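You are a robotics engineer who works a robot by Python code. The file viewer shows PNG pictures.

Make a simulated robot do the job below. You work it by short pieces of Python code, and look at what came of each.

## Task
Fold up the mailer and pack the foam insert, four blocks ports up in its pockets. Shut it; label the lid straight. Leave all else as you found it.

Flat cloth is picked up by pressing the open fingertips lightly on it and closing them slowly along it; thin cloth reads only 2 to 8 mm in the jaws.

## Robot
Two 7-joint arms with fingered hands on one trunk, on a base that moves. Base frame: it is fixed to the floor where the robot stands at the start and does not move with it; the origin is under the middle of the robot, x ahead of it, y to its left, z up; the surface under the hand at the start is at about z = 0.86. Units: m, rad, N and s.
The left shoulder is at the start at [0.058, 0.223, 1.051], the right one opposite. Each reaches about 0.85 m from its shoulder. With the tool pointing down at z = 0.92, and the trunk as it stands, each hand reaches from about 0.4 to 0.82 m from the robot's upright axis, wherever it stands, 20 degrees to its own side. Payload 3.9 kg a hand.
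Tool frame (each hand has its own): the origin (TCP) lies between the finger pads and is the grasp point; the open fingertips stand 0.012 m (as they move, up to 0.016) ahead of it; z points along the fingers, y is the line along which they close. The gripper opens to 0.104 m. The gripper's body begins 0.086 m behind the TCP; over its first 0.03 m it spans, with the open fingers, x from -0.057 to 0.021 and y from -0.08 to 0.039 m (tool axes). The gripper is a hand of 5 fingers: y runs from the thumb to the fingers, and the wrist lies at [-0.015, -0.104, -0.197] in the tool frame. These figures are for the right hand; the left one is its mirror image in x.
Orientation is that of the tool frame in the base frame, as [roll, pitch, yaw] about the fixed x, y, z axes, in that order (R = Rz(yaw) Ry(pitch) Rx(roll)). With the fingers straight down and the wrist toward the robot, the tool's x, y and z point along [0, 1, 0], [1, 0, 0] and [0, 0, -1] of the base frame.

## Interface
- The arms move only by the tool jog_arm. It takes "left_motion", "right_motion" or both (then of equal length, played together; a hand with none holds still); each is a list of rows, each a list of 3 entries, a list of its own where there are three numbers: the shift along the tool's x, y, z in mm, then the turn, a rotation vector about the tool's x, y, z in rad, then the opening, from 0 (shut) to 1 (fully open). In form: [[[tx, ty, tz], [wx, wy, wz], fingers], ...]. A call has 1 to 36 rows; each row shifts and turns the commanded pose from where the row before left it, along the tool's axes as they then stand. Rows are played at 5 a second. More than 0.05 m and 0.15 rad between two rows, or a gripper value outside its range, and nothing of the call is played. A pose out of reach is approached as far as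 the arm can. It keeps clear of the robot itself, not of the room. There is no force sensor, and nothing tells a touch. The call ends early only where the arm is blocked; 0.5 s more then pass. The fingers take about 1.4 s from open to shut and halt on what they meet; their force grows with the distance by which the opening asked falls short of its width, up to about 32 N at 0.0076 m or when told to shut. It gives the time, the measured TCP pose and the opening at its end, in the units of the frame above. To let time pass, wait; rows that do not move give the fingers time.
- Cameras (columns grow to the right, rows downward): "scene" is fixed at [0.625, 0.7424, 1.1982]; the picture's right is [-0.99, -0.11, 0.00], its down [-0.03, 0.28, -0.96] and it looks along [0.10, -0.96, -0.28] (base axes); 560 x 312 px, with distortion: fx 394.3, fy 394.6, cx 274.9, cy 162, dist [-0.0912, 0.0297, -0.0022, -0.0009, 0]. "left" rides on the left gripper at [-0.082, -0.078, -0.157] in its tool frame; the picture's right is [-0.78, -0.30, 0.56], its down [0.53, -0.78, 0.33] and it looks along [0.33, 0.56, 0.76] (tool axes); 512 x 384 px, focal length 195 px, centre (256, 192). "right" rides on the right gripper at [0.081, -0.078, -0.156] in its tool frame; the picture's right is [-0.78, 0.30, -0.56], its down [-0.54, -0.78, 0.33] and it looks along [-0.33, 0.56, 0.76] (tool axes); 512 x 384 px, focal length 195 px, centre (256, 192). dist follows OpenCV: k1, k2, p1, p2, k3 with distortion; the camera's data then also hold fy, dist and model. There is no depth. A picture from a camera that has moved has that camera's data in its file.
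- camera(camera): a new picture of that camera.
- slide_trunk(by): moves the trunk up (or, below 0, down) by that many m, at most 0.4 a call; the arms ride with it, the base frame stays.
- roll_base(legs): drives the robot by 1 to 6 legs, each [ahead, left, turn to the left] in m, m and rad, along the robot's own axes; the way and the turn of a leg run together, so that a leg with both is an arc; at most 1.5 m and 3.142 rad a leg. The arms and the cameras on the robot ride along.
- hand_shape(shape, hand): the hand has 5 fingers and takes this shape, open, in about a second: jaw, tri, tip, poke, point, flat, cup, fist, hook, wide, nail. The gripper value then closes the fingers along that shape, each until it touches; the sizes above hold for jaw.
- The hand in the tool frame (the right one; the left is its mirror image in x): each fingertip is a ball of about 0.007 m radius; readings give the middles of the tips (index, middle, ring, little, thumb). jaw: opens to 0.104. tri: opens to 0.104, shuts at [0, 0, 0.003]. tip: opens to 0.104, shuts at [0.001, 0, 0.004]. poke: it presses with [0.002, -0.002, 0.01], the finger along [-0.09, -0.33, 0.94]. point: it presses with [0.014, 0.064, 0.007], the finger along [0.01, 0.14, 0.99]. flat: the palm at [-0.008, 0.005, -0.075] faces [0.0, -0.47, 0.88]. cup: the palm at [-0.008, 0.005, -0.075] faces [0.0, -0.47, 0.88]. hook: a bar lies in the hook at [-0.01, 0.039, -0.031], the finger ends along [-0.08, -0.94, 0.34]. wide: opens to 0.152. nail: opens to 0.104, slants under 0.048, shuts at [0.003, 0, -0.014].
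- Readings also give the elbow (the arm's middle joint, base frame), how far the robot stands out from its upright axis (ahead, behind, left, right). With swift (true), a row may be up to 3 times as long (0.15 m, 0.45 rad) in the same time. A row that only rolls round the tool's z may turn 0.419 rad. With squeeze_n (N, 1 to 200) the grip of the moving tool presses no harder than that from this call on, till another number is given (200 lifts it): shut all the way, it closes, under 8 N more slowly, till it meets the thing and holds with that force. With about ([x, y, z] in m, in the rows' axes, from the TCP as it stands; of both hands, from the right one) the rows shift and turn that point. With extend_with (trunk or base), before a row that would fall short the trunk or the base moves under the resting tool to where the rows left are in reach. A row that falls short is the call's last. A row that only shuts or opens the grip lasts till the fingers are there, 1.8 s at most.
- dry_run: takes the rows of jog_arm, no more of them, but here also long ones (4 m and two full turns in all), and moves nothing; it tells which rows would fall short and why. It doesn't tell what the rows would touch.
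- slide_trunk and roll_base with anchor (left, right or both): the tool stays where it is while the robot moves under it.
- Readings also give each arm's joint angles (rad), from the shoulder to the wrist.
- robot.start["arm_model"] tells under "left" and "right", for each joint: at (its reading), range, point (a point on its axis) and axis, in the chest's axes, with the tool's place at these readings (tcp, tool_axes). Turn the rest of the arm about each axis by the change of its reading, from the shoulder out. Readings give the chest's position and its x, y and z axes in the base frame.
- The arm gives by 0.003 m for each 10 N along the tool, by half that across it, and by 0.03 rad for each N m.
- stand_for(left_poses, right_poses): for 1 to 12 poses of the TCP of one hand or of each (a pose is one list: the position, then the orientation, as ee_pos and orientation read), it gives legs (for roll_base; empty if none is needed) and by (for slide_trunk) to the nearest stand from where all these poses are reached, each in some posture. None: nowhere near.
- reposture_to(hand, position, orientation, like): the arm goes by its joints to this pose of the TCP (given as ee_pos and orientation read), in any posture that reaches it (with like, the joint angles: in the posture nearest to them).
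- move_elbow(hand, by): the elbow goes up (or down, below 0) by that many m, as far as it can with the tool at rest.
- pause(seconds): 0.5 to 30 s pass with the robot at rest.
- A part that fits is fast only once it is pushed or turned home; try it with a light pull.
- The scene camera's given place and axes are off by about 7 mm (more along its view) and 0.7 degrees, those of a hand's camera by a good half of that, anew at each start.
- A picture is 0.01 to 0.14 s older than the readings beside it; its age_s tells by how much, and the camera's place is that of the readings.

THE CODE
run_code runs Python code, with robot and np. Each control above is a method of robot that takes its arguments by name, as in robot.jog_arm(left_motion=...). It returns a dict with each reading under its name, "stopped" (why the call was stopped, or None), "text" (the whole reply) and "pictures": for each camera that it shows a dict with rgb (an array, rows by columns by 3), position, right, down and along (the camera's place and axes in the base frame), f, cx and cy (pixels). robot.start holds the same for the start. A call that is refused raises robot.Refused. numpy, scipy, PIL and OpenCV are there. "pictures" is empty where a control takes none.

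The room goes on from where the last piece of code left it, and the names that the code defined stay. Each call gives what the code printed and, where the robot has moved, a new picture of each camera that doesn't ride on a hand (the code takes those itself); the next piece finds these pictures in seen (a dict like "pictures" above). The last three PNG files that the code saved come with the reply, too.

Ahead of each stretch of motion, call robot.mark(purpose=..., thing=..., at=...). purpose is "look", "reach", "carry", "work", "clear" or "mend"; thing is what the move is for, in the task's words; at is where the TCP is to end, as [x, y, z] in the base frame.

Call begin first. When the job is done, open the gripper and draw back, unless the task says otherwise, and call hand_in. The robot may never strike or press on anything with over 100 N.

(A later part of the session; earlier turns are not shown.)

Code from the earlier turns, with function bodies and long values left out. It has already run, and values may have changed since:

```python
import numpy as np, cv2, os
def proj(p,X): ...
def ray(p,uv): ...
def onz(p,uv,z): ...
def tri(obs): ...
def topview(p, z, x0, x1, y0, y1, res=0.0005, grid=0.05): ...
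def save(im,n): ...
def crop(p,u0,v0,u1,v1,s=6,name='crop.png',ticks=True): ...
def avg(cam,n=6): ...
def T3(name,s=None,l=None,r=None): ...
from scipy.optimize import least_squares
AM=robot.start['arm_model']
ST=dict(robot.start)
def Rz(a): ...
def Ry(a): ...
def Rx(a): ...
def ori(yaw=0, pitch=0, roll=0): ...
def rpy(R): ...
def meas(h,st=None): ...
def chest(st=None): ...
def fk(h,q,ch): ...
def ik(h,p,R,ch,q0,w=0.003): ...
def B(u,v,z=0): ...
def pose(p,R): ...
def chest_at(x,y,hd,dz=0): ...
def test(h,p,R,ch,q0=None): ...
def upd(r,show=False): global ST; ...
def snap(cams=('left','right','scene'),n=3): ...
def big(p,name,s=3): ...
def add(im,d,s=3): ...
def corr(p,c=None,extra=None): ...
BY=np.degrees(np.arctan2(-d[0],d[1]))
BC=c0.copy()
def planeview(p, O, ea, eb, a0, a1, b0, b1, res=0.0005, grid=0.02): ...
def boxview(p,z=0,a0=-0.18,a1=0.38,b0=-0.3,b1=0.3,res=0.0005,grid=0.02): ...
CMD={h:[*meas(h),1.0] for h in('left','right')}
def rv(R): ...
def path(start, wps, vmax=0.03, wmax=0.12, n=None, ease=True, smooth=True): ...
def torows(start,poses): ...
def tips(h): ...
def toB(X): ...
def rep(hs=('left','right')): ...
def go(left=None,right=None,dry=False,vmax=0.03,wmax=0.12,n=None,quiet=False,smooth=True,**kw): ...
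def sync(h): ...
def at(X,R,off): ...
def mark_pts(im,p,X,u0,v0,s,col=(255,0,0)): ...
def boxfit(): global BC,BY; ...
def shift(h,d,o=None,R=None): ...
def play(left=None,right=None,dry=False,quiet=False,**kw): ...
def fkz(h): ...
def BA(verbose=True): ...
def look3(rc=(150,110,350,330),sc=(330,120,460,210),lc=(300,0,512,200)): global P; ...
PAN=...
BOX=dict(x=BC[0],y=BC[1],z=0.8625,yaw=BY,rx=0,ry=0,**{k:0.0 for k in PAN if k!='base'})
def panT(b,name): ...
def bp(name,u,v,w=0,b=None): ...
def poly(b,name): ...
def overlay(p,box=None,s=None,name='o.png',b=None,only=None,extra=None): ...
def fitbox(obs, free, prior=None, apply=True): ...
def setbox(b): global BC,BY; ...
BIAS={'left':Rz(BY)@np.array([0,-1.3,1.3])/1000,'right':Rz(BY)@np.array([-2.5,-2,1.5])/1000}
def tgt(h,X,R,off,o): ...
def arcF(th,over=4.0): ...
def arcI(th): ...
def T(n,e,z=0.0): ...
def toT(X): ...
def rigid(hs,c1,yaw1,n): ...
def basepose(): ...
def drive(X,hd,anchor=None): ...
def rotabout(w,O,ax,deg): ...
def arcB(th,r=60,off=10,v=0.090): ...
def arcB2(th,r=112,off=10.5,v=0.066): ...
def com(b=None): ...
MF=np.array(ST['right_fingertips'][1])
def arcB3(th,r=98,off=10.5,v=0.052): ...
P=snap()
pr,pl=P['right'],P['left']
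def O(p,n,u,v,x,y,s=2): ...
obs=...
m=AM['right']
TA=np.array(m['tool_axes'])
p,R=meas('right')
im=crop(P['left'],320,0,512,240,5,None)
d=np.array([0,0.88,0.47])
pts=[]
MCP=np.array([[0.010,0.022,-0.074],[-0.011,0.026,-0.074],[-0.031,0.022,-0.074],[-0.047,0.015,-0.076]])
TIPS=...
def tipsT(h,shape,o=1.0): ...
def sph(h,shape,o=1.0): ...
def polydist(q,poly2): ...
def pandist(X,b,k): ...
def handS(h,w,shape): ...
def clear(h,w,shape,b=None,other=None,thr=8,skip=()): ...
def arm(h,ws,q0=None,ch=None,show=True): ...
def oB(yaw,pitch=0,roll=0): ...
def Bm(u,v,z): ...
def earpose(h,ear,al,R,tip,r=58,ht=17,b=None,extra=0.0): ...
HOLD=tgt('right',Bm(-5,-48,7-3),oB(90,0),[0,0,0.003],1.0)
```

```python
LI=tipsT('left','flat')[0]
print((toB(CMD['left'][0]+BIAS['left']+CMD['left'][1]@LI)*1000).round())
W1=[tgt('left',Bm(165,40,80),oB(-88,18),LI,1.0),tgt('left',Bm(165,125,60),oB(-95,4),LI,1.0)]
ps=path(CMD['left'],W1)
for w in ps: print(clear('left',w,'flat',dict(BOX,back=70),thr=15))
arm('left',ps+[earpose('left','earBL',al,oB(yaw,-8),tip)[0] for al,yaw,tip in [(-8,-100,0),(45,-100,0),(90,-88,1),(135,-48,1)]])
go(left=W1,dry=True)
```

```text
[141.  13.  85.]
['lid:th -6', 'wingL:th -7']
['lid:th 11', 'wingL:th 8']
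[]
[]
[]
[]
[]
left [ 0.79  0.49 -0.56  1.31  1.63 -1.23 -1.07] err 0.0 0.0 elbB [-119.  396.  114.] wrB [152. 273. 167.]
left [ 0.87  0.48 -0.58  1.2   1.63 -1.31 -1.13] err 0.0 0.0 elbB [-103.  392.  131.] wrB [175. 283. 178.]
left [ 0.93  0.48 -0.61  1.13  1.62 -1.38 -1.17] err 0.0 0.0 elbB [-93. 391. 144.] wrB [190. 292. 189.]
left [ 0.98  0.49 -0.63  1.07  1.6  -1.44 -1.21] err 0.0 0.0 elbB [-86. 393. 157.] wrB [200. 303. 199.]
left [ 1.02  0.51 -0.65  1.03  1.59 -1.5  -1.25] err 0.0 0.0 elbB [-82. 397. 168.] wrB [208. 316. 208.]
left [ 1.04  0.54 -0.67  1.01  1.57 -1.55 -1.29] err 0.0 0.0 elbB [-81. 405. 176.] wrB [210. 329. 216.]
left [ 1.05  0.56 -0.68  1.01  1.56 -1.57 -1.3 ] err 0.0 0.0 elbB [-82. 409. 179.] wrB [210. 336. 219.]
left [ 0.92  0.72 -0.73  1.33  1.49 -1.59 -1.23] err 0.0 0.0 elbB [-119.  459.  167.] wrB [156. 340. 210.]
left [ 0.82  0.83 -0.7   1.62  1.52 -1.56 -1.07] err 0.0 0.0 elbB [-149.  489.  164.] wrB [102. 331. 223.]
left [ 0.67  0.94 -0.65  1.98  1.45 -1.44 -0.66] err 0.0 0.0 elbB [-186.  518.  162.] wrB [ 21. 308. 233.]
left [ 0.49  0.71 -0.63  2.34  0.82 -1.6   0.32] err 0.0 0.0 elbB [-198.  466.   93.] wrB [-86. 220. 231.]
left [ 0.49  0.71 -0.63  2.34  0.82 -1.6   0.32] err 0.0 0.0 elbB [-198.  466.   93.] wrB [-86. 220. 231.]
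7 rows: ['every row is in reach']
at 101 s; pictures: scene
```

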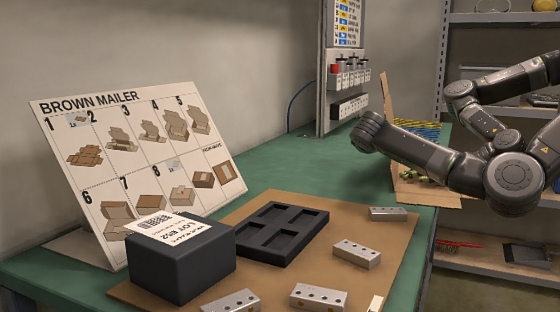

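```python
def mark(purpose,thing,w): robot.mark(purpose=purpose,thing=thing,at=[round(float(x),4) for x in (w[0] if isinstance(w,(tuple,list)) and not np.isscalar(w[0]) else w)])
mark('reach','mailer back-left ear',W1[-1])
go(left=W1)
P=snap()
overlay(P['right'],name='r.png'); overlay(P['left'],name='l.png'); overlay(P['scene'],box=(340,50,500,230),name='s.png')
```

```text
left tcpB [184.4 218.2  29.7] err [-0.2 -1.3  0.4] rot [-0.1 -0.1  0.1] open 0.0 | idx [164.1 125.5  60.1] thumb [138.4 168.2  80.5] | tool [-0.0122, 0.096, -0.0236] [-0.0414, 0.0572, -0.0469] elb [0.3288, 0.046, 1.04]
at 103 s; pictures: scene, r.png, l.png, s.png
```

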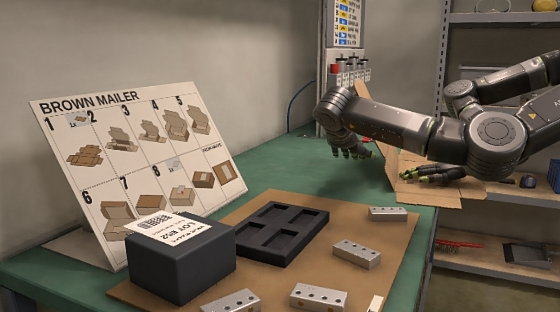

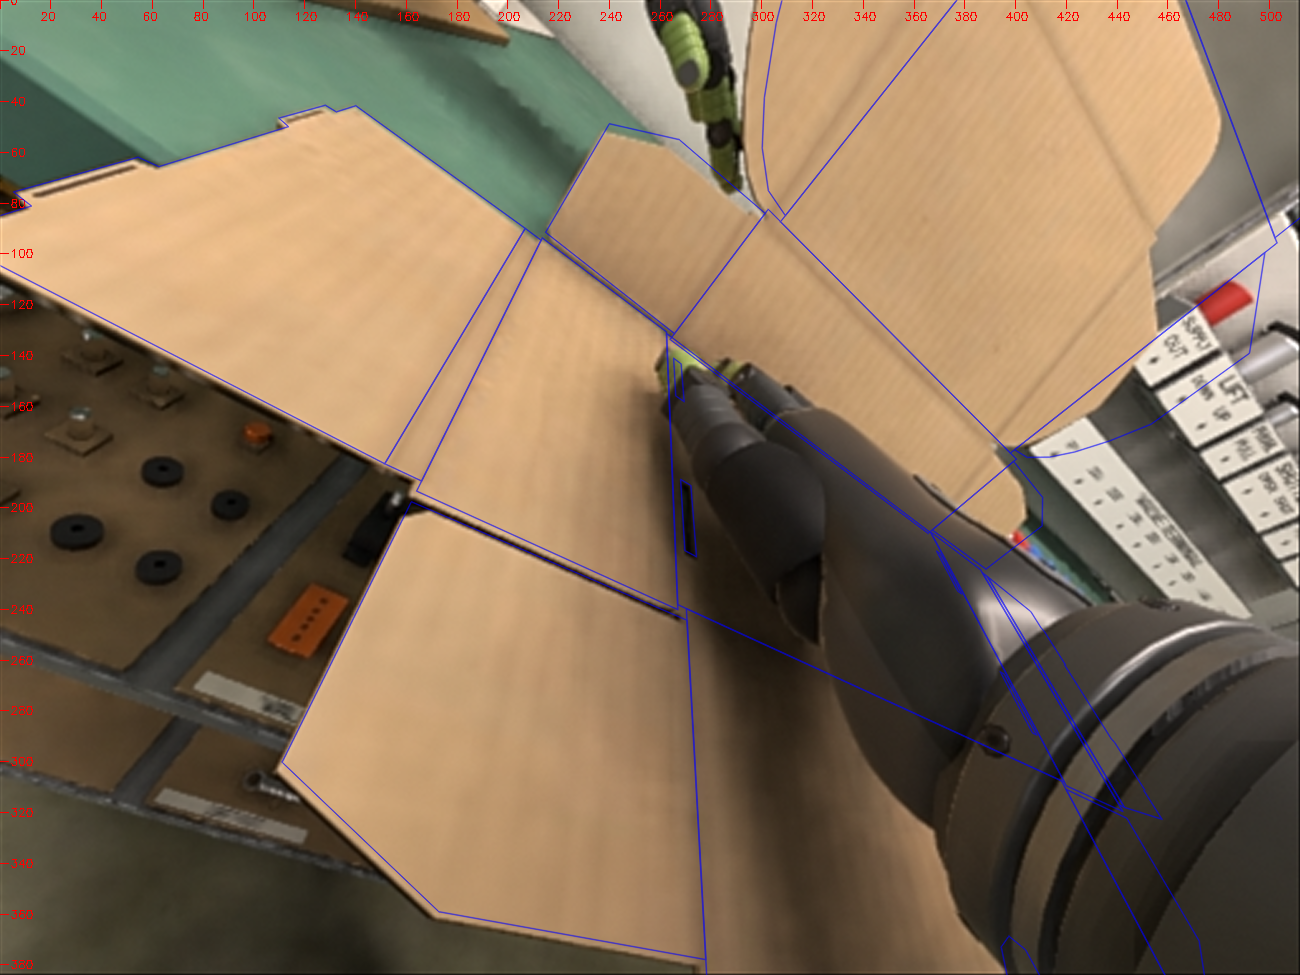

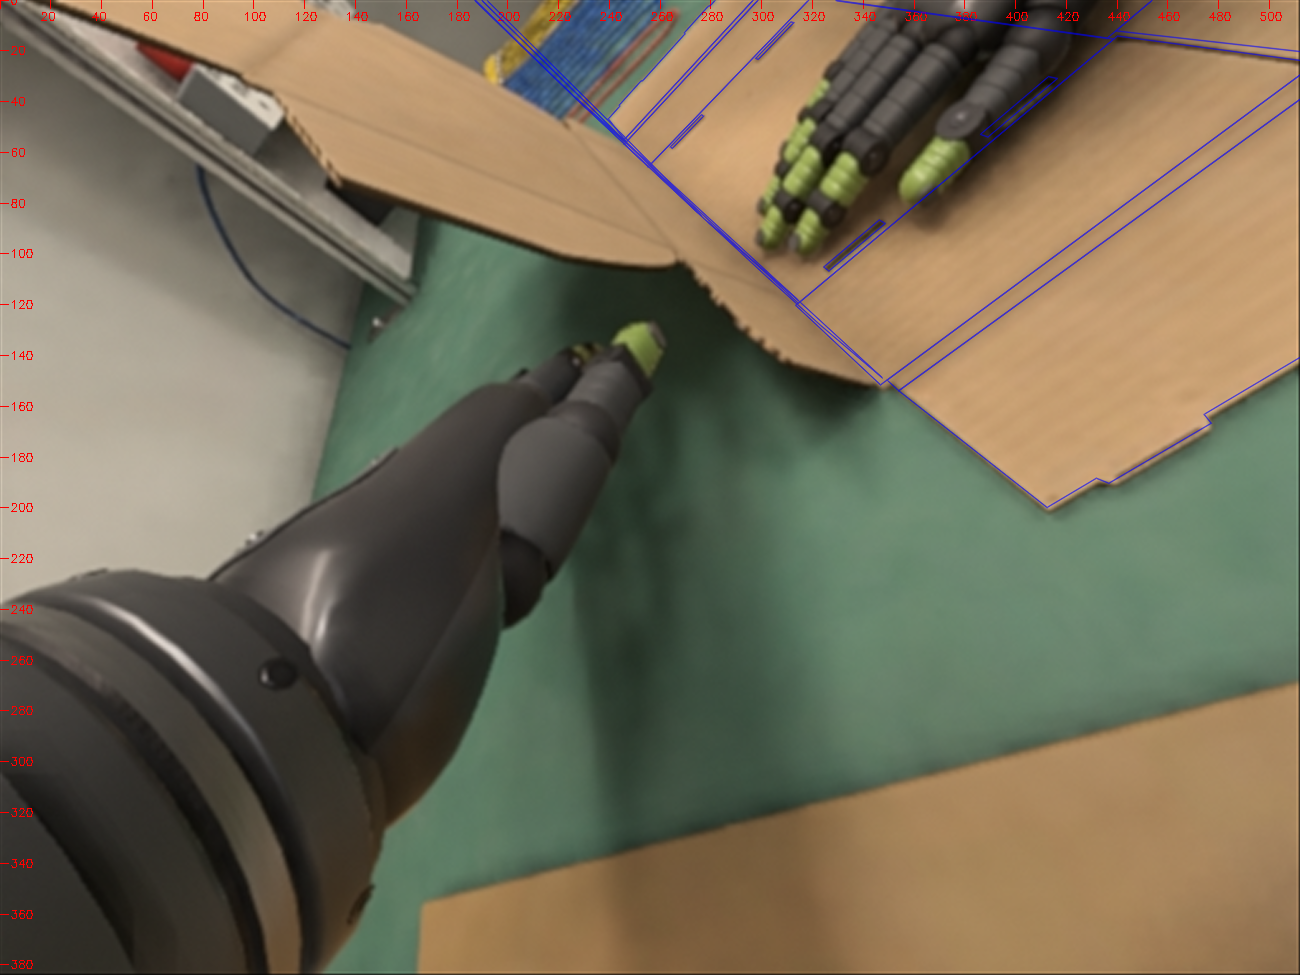

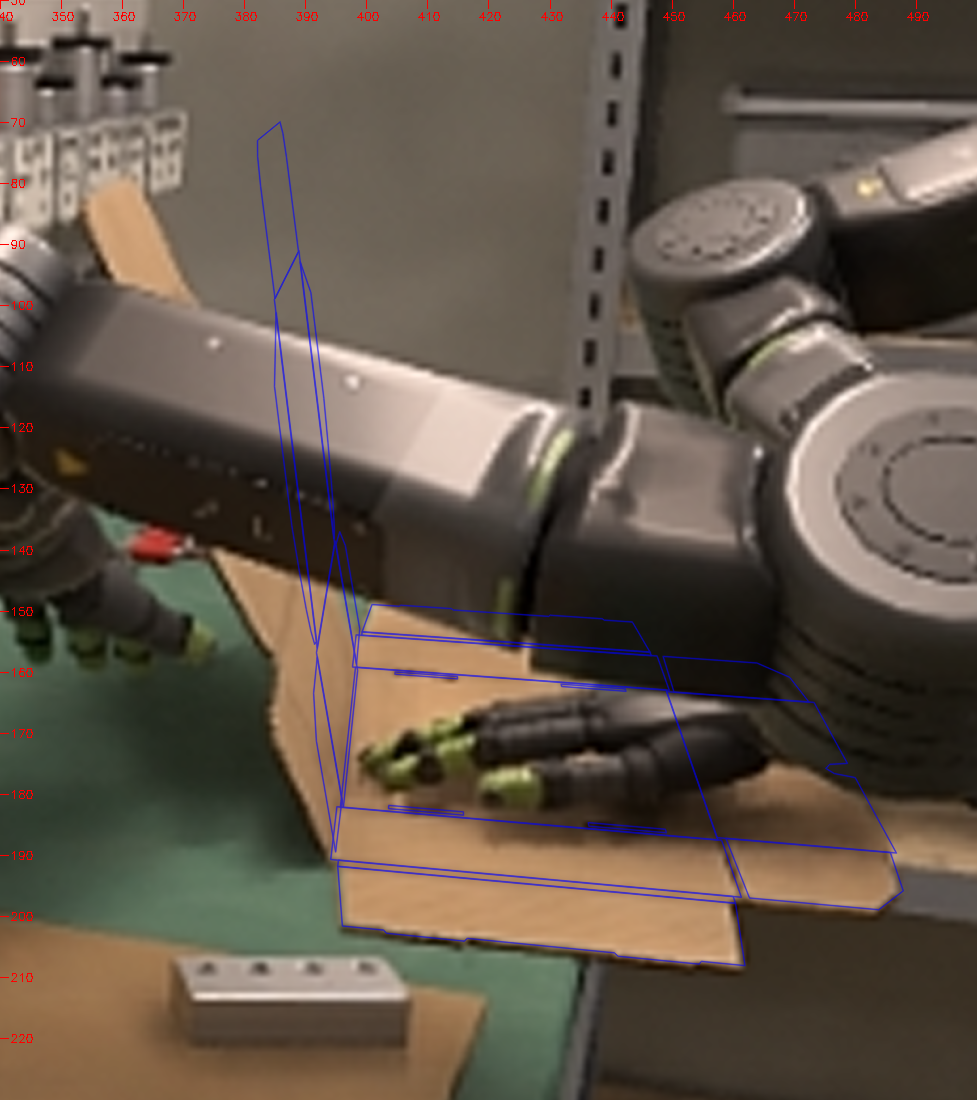

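```python
pr,pl,ps_=P['right'],P['left'],P['scene']
s=1300/512
def O2(p,n,u,v,x,y,s=s,o=(0,0)): return (p,n,u,v,x/s+o[0],y/s+o[1])
obs=[O2(pr,'earBL',128,187,607,133),O2(pr,'earBL',141,162,668,145),O2(pr,'lid',146,-107,1003,452),O2(pr,'lid',295.5,-107,1157,240),O2(pr,'inL',71,261,355,108),O2(pr,'earFL',-128,187,278,770),O2(pr,'earFL',-141,162,434,918),
O2(pl,'lid',146,107,677,262),O2(pl,'earBL',128,187,790,358),O2(pl,'wingL',268,167,341,178),O2(pl,'inL',71,261,1047,511),O2(pl,'lid',146,-107,563,121)]
fitbox(obs,['x','y','yaw','back','lid'])
overlay(P['right'],name='r.png'); overlay(P['left'],name='l.png'); overlay(P['scene'],box=(340,50,500,230),name='s.png')
```

```text
{'x': np.float64(0.315), 'y': np.float64(-0.3728), 'yaw': np.float64(-12.7), 'back': np.float64(60.1), 'lid': np.float64(4.6)} res [[-0.6, -0.6], [0.4, 1.1], [-6.5, -3.3], [-0.2, 0.2], [0.7, -0.4], [-0.4, -0.9], [0.2, 0.6], [-1.3, -3.4], [1.0, -0.1], [-1.7, -0.2], [-0.3, -2.5], [3.7, 4.5]]
at 103 s; pictures: r.png, l.png, s.png
```

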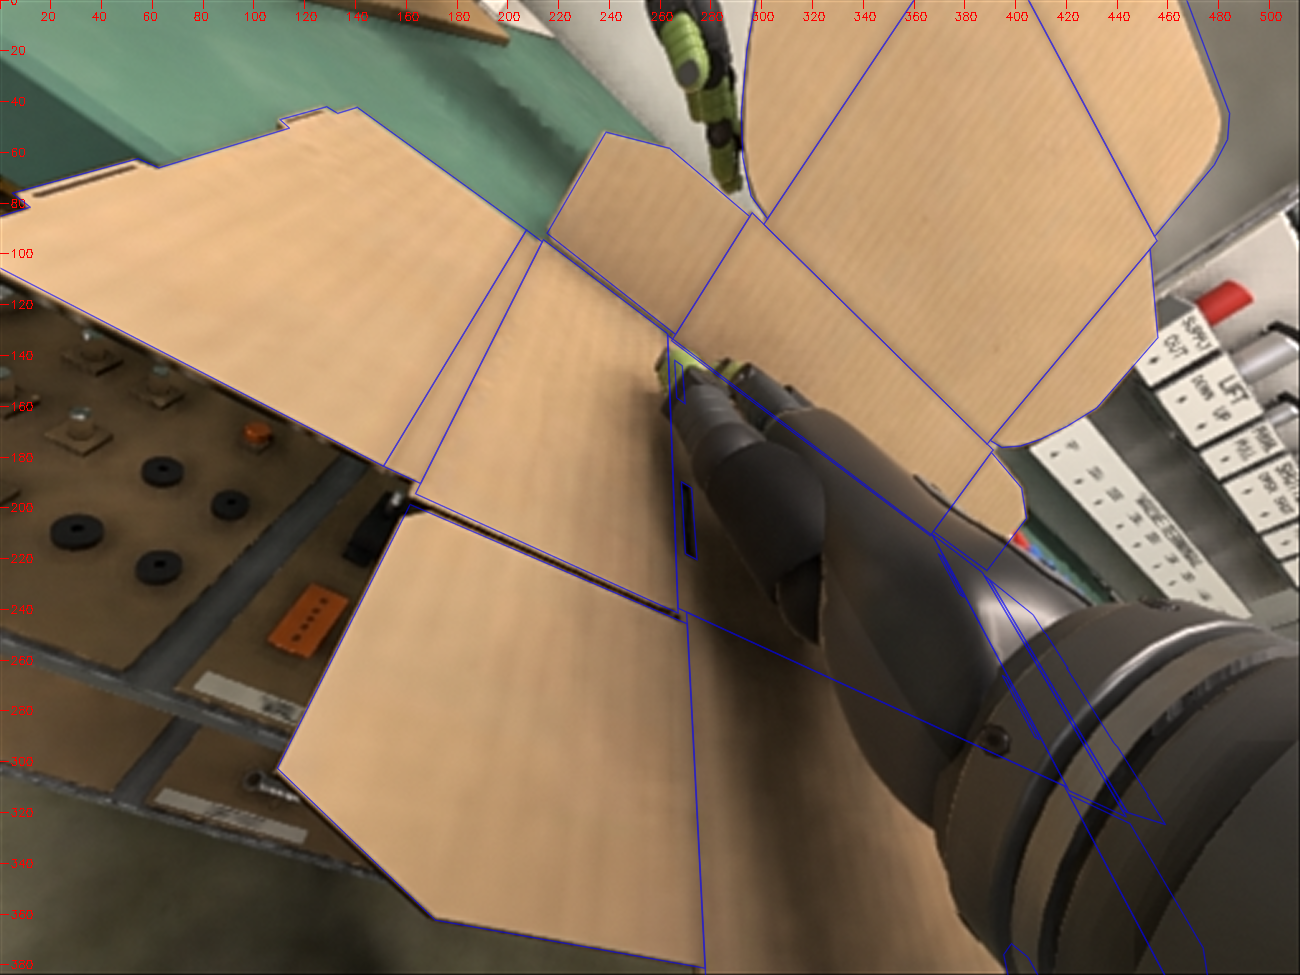

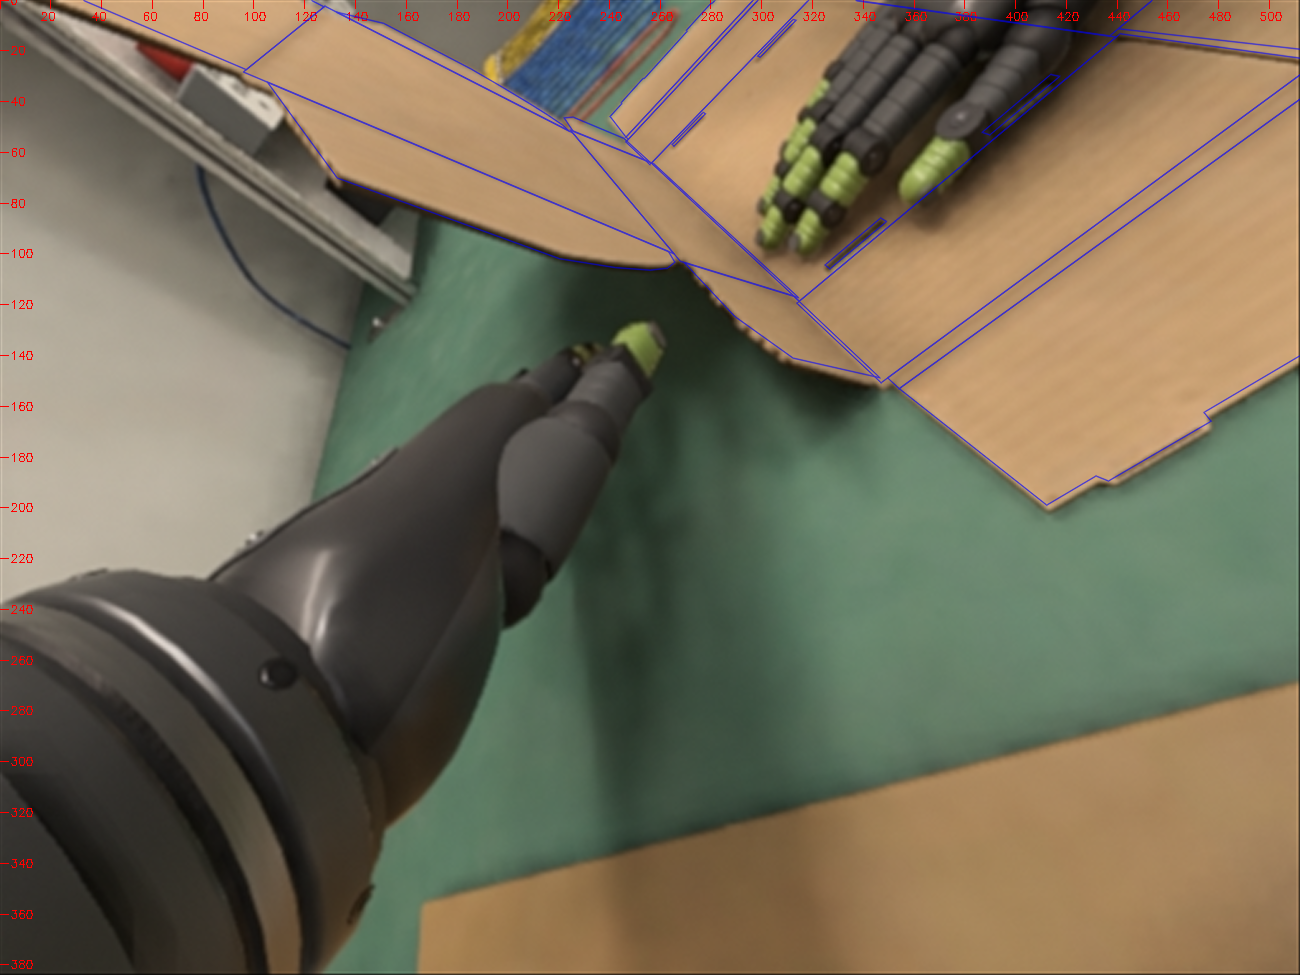

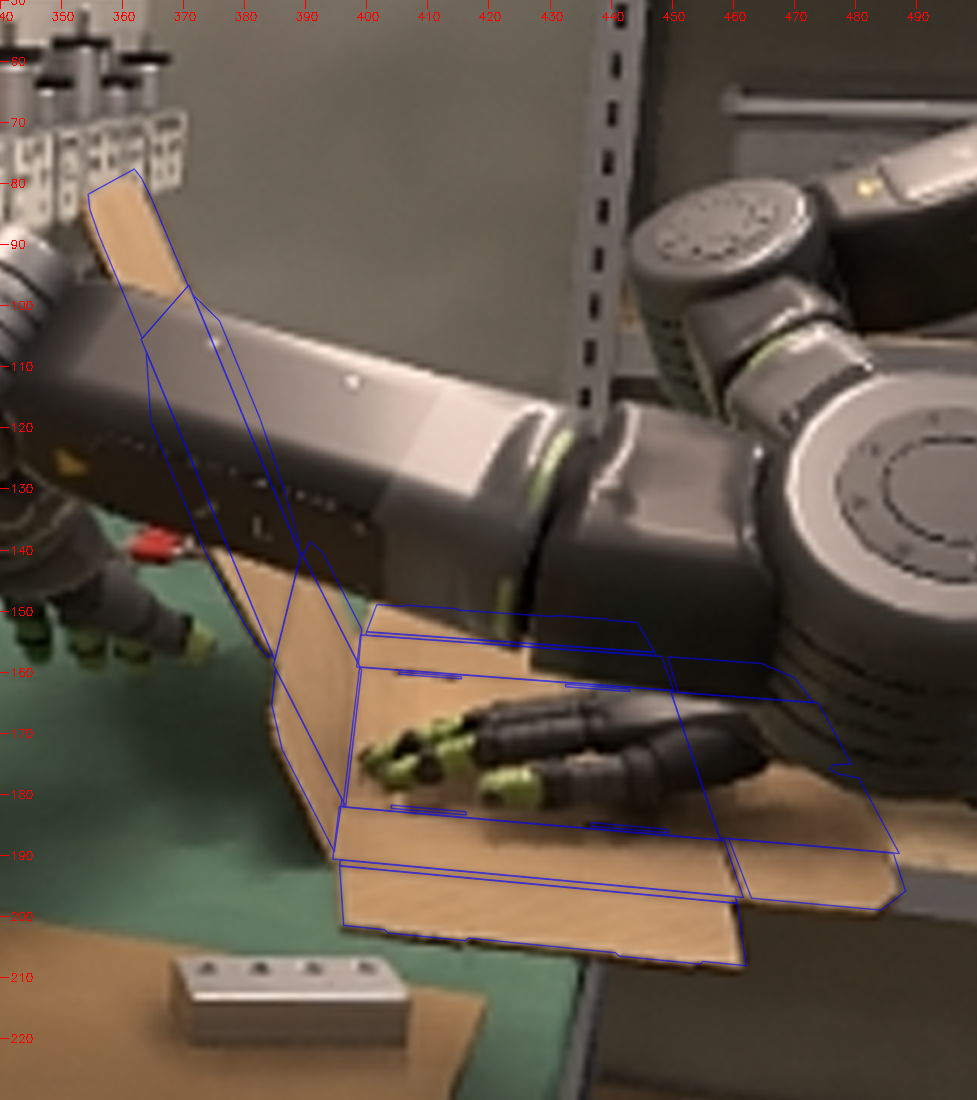

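```python
BOX.update(back=61.5,lid=2.5)
mR=toB(CMD['right'][0]+BIAS['right']+CMD['right'][1]@MF)*1000; print(mR, toB(tips('right')[1])*1000)
BIAS['right']=Rz(BY)@np.array([0.0015,-0.002,0.0])
RR=oB(0,18)
HOLD=tgt('right',Bm(69,-8,1.5),RR,MF,1.0)
plan=[(-14,-100,0,-5,62),(0,-100,0,-5,62),(10,-100,0,-5,70),(25,-100,0,-5,72),(45,-100,0,-5,66),(70,-93,1,-5,63),(90,-82,1,-5,62),(110,-68,1,-5,62),(135,-50,1,-5,60),(160,-35,1,-5,58)]
EW=[]
for al,yaw,tip,pit,bk in plan:
    w,b=earpose('left','earBL',al,oB(yaw,pit),tip,r=56,ht=24,b=dict(BOX,back=bk)); EW.append(w)
    print(al,(toB(w[0]+BIAS['left']+tipsT('left','flat')@w[1].T)*1000).round()[[0,1,4]].tolist(),clear('left',w,'flat',b,('right',HOLD,'flat')),clear('right',HOLD,'flat',b,skip=('base','table','back')))
_=arm('left',EW)
W0=[tgt('left',Bm(140,176,32),oB(-100,-3),LI,1.0),EW[0]]
for w in path(CMD['left'],W0): print(clear('left',w,'flat',thr=15))
```

```text
[62.64576292 69.98425437  4.4       ] [64.37405375 71.4445599   7.23155163]
-14 [[114.0, 165.0, 6.0], [136.0, 152.0, 1.0], [93.0, 207.0, 33.0]] ['earBL:idx -0', 'table:midT -3'] []
0 [[99.0, 171.0, 14.0], [121.0, 158.0, 9.0], [78.0, 212.0, 41.0]] ['earBL:idx -0', 'table:midT 5'] []
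10 [[83.0, 172.0, 22.0], [105.0, 158.0, 17.0], [62.0, 213.0, 49.0]] ['earBL:idxT -0'] []
25 [[69.0, 169.0, 27.0], [90.0, 156.0, 22.0], [48.0, 211.0, 53.0]] ['earBL:idxT -0'] []
45 [[55.0, 160.0, 34.0], [77.0, 147.0, 30.0], [34.0, 202.0, 61.0]] ['earBL:idxT -0'] []
70 [[20.0, 152.0, 47.0], [43.0, 142.0, 43.0], [-6.0, 191.0, 74.0]] ['earBL:midT -0'] []
90 [[14.0, 129.0, 51.0], [38.0, 123.0, 46.0], [-19.0, 162.0, 78.0]] ['earBL:midT -0'] []
110 [[14.0, 103.0, 51.0], [39.0, 104.0, 46.0], [-26.0, 127.0, 77.0]] ['earBL:midT 0'] []
135 [[25.0, 73.0, 47.0], [49.0, 81.0, 42.0], [-20.0, 84.0, 74.0]] ['earBL:midT 0'] []
160 [[45.0, 51.0, 38.0], [66.0, 65.0, 33.0], [-1.0, 50.0, 65.0]] ['earBL:midT -0'] []
left [ 0.93  0.67 -0.71  1.23  1.49 -1.58 -1.3 ] err 0.0 0.0 elbB [-111.  446.  162.] wrB [172. 344. 196.]
left [ 0.9   0.72 -0.7   1.32  1.52 -1.59 -1.26] err 0.0 0.0 elbB [-122.  460.  161.] wrB [157. 350. 204.]
left [ 0.86  0.76 -0.68  1.42  1.53 -1.59 -1.21] err 0.0 0.0 elbB [-132.  471.  161.] wrB [141. 350. 212.]
left [ 0.84  0.79 -0.67  1.5   1.55 -1.58 -1.17] err 0.0 0.0 elbB [-141.  480.  161.] wrB [126. 348. 217.]
left [ 0.82  0.81 -0.66  1.57  1.55 -1.58 -1.11] err 0.0 0.0 elbB [-145.  484.  161.] wrB [113. 339. 224.]
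left [ 0.7   0.92 -0.61  1.83  1.56 -1.49 -0.87] err 0.0 0.0 elbB [-178.  515.  164.] wrB [ 56. 337. 237.]
left [ 0.63  0.96 -0.58  2.01  1.45 -1.39 -0.57] err 0.0 0.0 elbB [-194.  523.  161.] wrB [ 14. 317. 241.]
left [ 0.56  0.93 -0.58  2.19  1.24 -1.36 -0.18] err 0.0 0.0 elbB [-202.  519.  148.] wrB [-31. 286. 241.]
left [ 0.54  0.78 -0.63  2.32  0.89 -1.5   0.28] err 0.0 0.0 elbB [-193.  482.  111.] wrB [-73. 234. 237.]
left [ 0.55  0.59 -0.74  2.32  0.6  -1.67  0.57] err 0.0 0.0 elbB [-178.  430.   79.] wrB [-91. 181. 228.]
left [ 0.55  0.59 -0.74  2.32  0.6  -1.67  0.57] err 0.0 0.0 elbB [-178.  430.   79.] wrB [-91. 181. 228.]
[]
[]
[]
['table:midT 8']
['earBL:thT 12', 'table:midT -3']
at 103 s; pictures: none, as the robot has not moved
```

```python
Ra=[tgt('right',Bm(62,55,16),RR,MF,1.0),tgt('right',Bm(66,0,15),RR,MF,1.0),tgt('right',Bm(68,-8,9),RR,MF,1.0)]
La=[tgt('left',Bm(145,174,30),oB(-100,-3),LI,1.0),tgt('left',Bm(118,173,16),oB(-100,-5),LI,1.0)]
mark('reach','mailer back-left ear',La[-1])
go(left=La,right=Ra,n=8)
BIAS['right']=meas('right')[0]-CMD['right'][0]; BIAS['right'][2]=0; print(BIAS)
HOLD=tgt('right',Bm(69,-8,1.0),RR,MF,1.0)
mark('work','mailer back-left ear',EW[4])
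Lp=path(CMD['left'],EW[1:5],vmax=0.014)
play(left=[tuple(CMD['left'])]+Lp,right=[HOLD])
P=snap()
BOX.update(earBL=45)
overlay(P['right'],name='r.png'); overlay(P['left'],name='l.png'); overlay(P['scene'],box=(340,50,500,230),name='s.png')
```

```text
left tcpB [145.9 269.    1.6] err [-0.3  0.2  1.2] rot [ 0.  -0.1  0.2] open 0.0 | idx [117.3 174.8  16.6] thumb [ 94.6 215.8  43.2] | tool [-0.0122, 0.096, -0.0236] [-0.0414, 0.0572, -0.0469] elb [0.304, 0.0887, 1.0334]
right tcpB [-26.    4.1 -42.3] err [ 1.4 -1.1 -0.2] rot [-0.3 -0.2 -0.1] open 0.0961 | idx [56.8 16.4 11.5] thumb [12.9 44.2 19.9] | tool [0.0122, 0.0955, -0.0252] [0.0399, 0.0564, -0.0471] elb [0.1407, -0.6285, 1.0767]
{'left': array([ 0.00040865, -0.00183385,  0.0005    ]), 'right': array([ 0.00113821, -0.00141974,  0.        ])}
left tcpB [ 84.9 256.7  18.3] err [ 1.3  0.5 -0.5] rot [ 0.  -0.1  0.4] open 0.0959 | idx [ 57.  162.1  35.1] thumb [ 33.7 203.4  59.9] | tool [-0.0116, 0.0961, -0.0254] [-0.0414, 0.0572, -0.0469] elb [0.279, 0.1327, 1.0237]
right tcpB [-23.6   2.6 -47.5] err [ 2.7 -1.8  2.6] rot [-0.5 -1.  -0.1] open 0.0001 | idx [59.1 13.6  6.3] thumb [14.4 42.7 15.3] | tool [0.0109, 0.0957, -0.0239] [0.0399, 0.0564, -0.0471] elb [0.1427, -0.6266, 1.0747]
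at 107 s; pictures: scene, r.png, l.png, s.png
```

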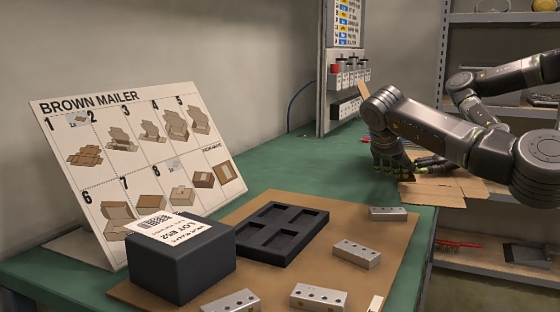

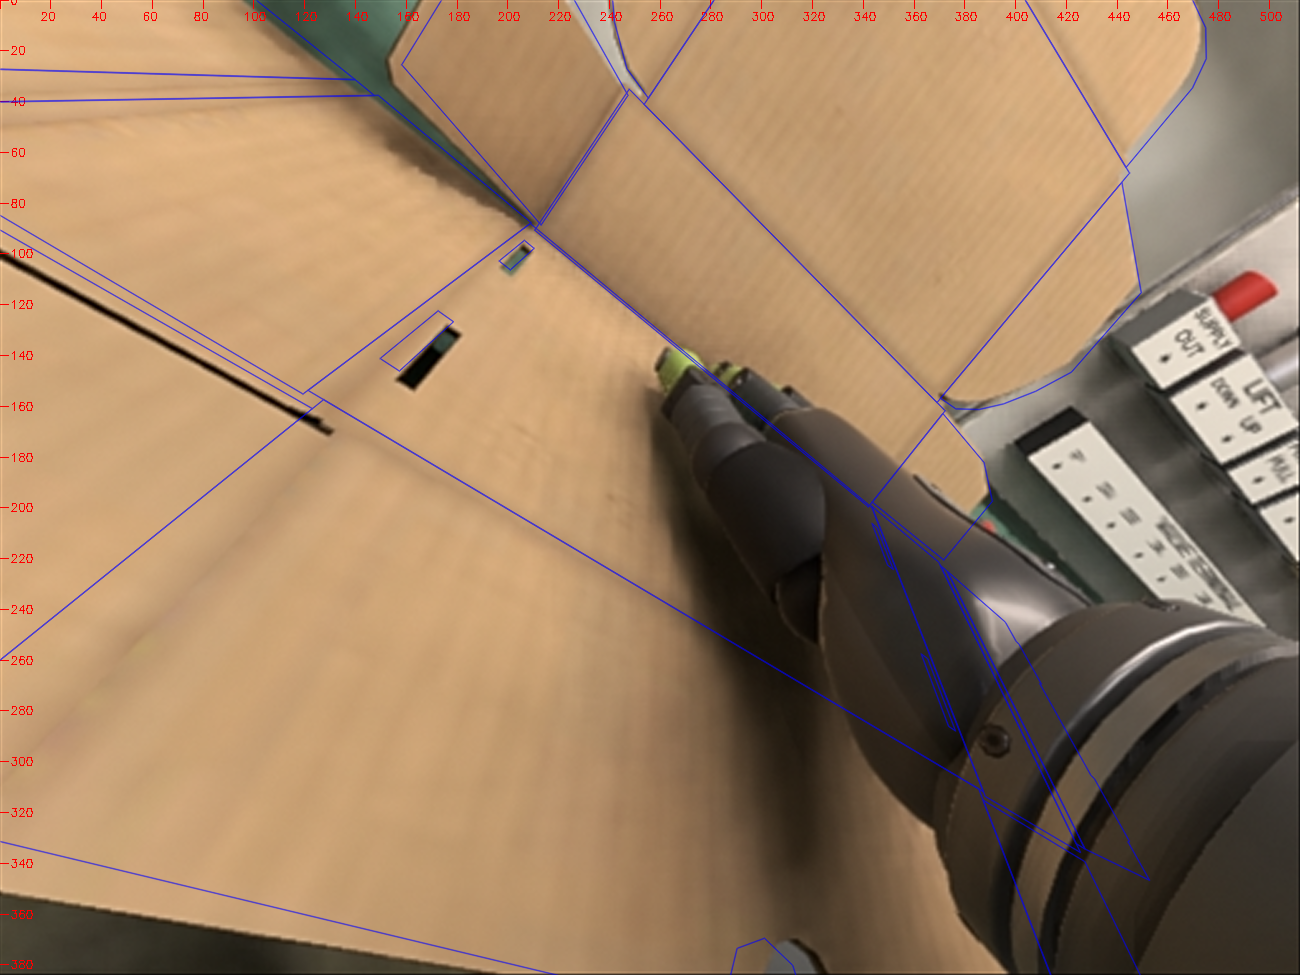

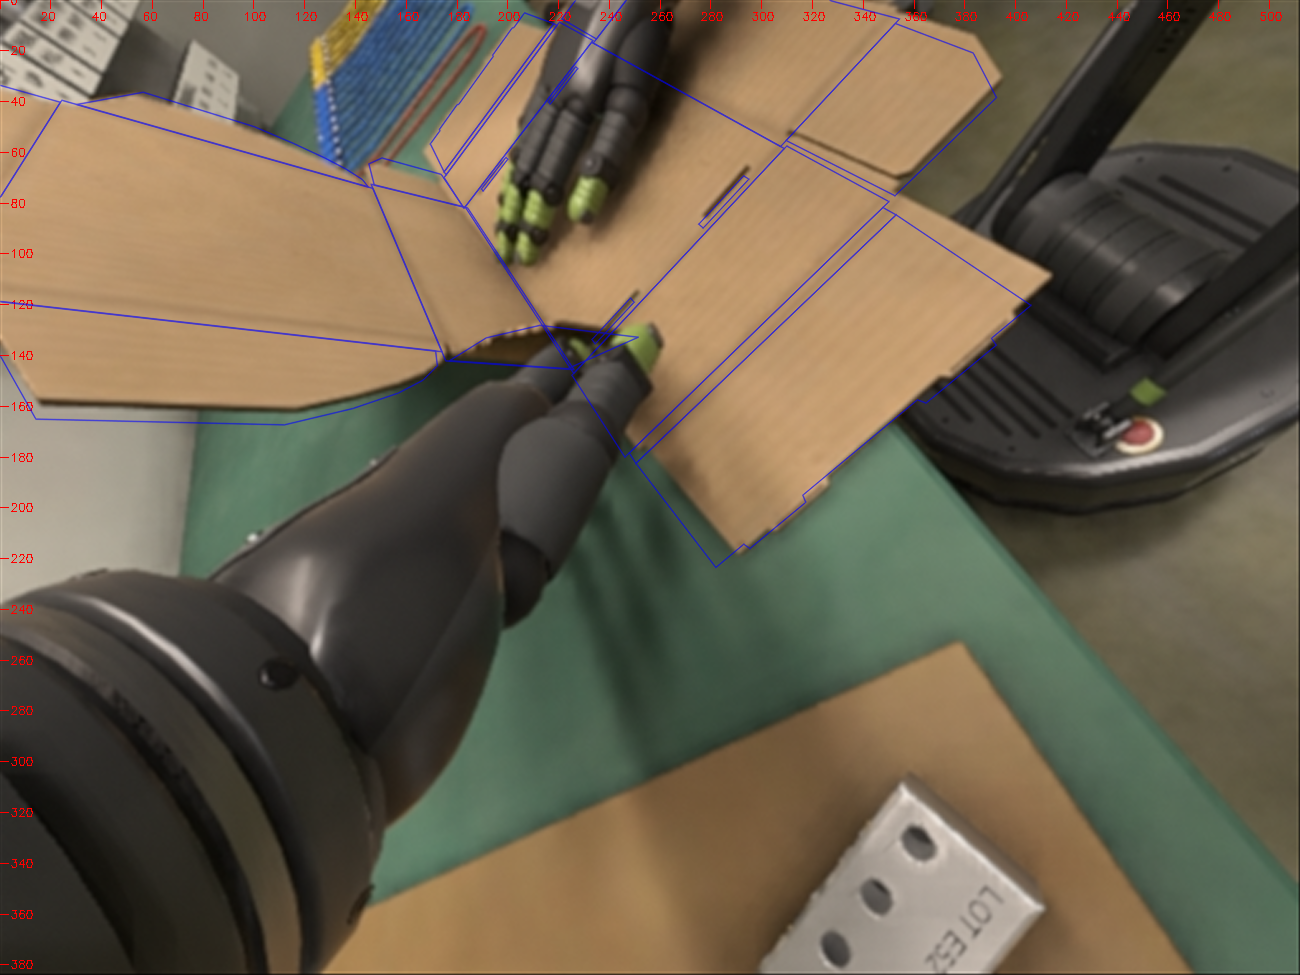

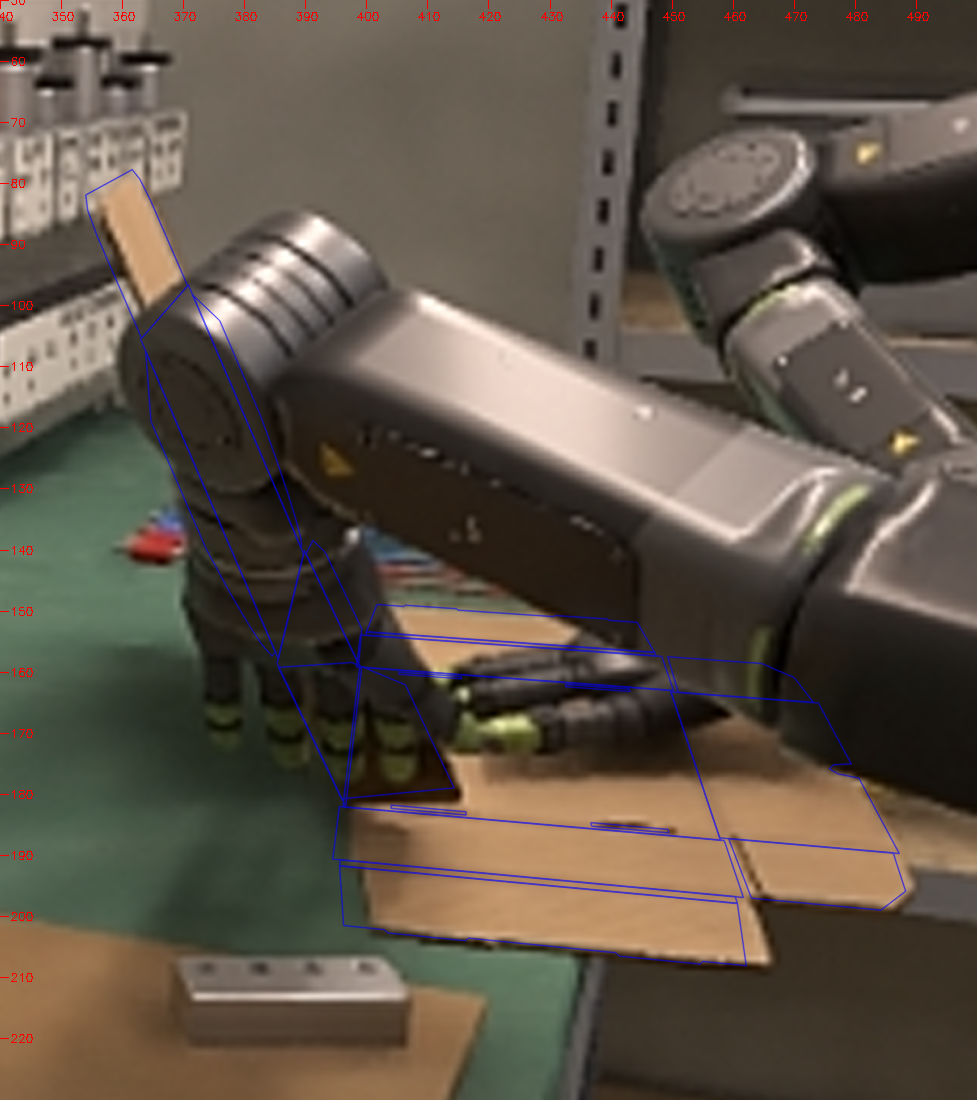

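```python
from scipy.ndimage import map_coordinates, gaussian_filter
def _edges():
    E=[]
    for k,(par,o,d,pl) in PAN.items():
        pl=np.array(pl,float)
        hinges=[(o,d)] if par else []
        hinges+=[(PAN[c][1],PAN[c][2]) for c in PAN if PAN[c][0]==k]
        for a,b in zip(pl,np.roll(pl,-1,0)):
            if any(abs((a-oo)@np.array(dd))<0.6 and abs((b-oo)@np.array(dd))<0.6 for oo,dd in hinges): continue
            L=np.linalg.norm(b-a)
            if L<9: continue
            n=max(1,int(L/7))
            for s in (np.arange(n)+0.5)/n: E.append((k,a+(b-a)*s,(b-a)/L))
    return E
EDG=_edges()
def edge3(b,idx=None):
    T_={k:panT(b,k) for k in PAN}; E=EDG if idx is None else [EDG[i] for i in idx]
    X=np.array([T_[k][0]@np.array([q[0],q[1],-1.25])/1000+T_[k][1] for k,q,t in E]); D=np.array([T_[k][0]@np.array([t[0],t[1],0]) for k,q,t in E]); N=np.array([T_[k][0][:,2] for k,q,t in E])
    return X,D,N
def occl(p,X,b):
    c=corr(p)['position']; vis=np.ones(len(X),bool); d=X-c; L=np.linalg.norm(d,axis=1); dn=d/L[:,None]
    for k in PAN:
        R,t=panT(b,k); o=(c-t)@R*1000; dd=dn@R; s=(-1.25-o[2])/np.where(np.abs(dd[:,2])<1e-6,1e-6,dd[:,2]); q=o[:2]+dd[:,:2]*s[:,None]
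        vis&=~((s>0)&(s<L*1000-6)&(polydist(q,np.array(PAN[k][3],float))<1))
    st=p['st']
    for h in('left','right'):
        pp,R=meas(h,st); sh='flat' if st[h+'_shape']=='flat' else 'jaw'; C,r,lab=sph(h,sh,float(np.clip((st[h+'_fingertips'][0][1]-0.007)/0.052,0,1)))
        keep=[i for i,l in enumerate(lab) if not(l=='cam' and p['cam']==h)]; C=pp+C[keep]@R.T; r=r[keep]+0.003
        J=fk(h,np.array(st[h+'_joint angles']),chest(st))[2]; ss=np.linspace(0,1,8)[:,None]
        C=np.r_[C,J[5]+(J[3]-J[5])*ss,J[3]+(J[1]-J[3])*ss]; r=np.r_[r,np.full(8,0.05),np.full(8,0.06)]
        s=(C-c)@dn.T; dist=np.sqrt(np.maximum(((C-c)**2).sum(1)[:,None]-s*s,0))
        vis&=~((s>0)&(s<L+0.005)&(dist<r[:,None])).any(0)
    return vis
def autofit(pics,free,b=None,ranges=(14,9,5,3),apply=True,pw=0.15):
    b=dict(b or BOX); sc=np.array([0.001 if k in('x','y','z') else (0.3 if k in('yaw','rx','ry') else 1.0) for k in free]); b0=dict(b)
    ims=[gaussian_filter(cv2.cvtColor(p['rgb'],cv2.COLOR_RGB2LAB).astype(float),(0.7,0.7,0)) for p in pics]; qs=[corr(p) for p in pics]
    for rg in ranges:
        X,D,N=edge3(b); M=[]
        for p,q,im in zip(pics,qs,ims):
            uv=proj(q,X); t=proj(q,X+D*0.002)-uv; H,W=im.shape[:2]
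            ok=occl(p,X,b)&np.isfinite(uv).all(1)&(uv[:,0]>4)&(uv[:,0]<W-4)&(uv[:,1]>4)&(uv[:,1]<H-4)&(np.linalg.norm(t,axis=1)>0.15)
            i=np.where(ok)[0]
            if len(i)==0: continue
            t=t[i]/np.linalg.norm(t[i],axis=1,keepdims=True); n=np.c_[-t[:,1],t[:,0]]; r_=rg*(0.5 if p['cam']=='scene' else 1)+1
            s=np.arange(-r_,r_+0.01,0.25); G=0
            for k in(-1.5,0,1.5):
                pts=uv[i][:,None]+n[:,None]*s[None,:,None]+t[:,None]*k
                G=G+np.stack([map_coordinates(im[...,c],[pts[...,1],pts[...,0]],order=1,mode='nearest') for c in range(3)],-1)*[1,2,2]
            g=np.linalg.norm(np.gradient(G/3,axis=1),axis=-1)*4; j=(np.minimum(g,25+0.1*g)*np.exp(-0.5*(s/(r_*0.9))**2)).argmax(1); good=g[np.arange(len(i)),j]>4
            th=np.abs(((proj(q,X[i]+N[i]*0.00125)-uv[i])*n).sum(1))
            M.append((q,i[good],(uv[i]+n*s[j][:,None])[good],n[good],th[good]))
        def mk(x): c=dict(b); c.update({k:b[k]+d for k,d in zip(free,x*sc)}); return c
        def f(x):
            c=mk(x); X=edge3(c)[0]
            return np.r_[np.concatenate([np.nan_to_num(((proj(q,X[i])-m)*n).sum(1))/(0.8+th) for q,i,m,n,th in M]),pw*np.array([(c[k]-b0[k]) for k in free])/sc]
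        s_=least_squares(f,np.zeros(len(free)),loss='cauchy',f_scale=max(1,rg/4),diff_step=None,max_nfev=15); b=mk(s_.x)
    r=f(s_.x); print({k:round(float(b[k]),4 if k in('x','y','z') else 1) for k in free},'n',len(r),'med',np.median(np.abs(r)).round(2),'centre n,e',toT(np.array([b['x'],b['y'],0]))[:2].round(4))
    if apply: setbox(b)
    return b
def show3(sc=(340,50,500,230)):
    overlay(P['right'],name='r.png',s=2.2); overlay(P['left'],name='l.png',s=2.2); overlay(P['scene'],box=sc,name='s.png',s=5.5)
autofit(list(P.values()),['x','y','yaw','back','lid','earBL']); show3()
```

```text
{'x': 0.3145, 'y': -0.3739, 'yaw': -10.5, 'back': 64.9, 'lid': -0.3, 'earBL': 41.3} n 426 med 0.31 centre n,e [ 0.4208 -0.2482]
at 107 s; pictures: r.png, l.png, s.png
```

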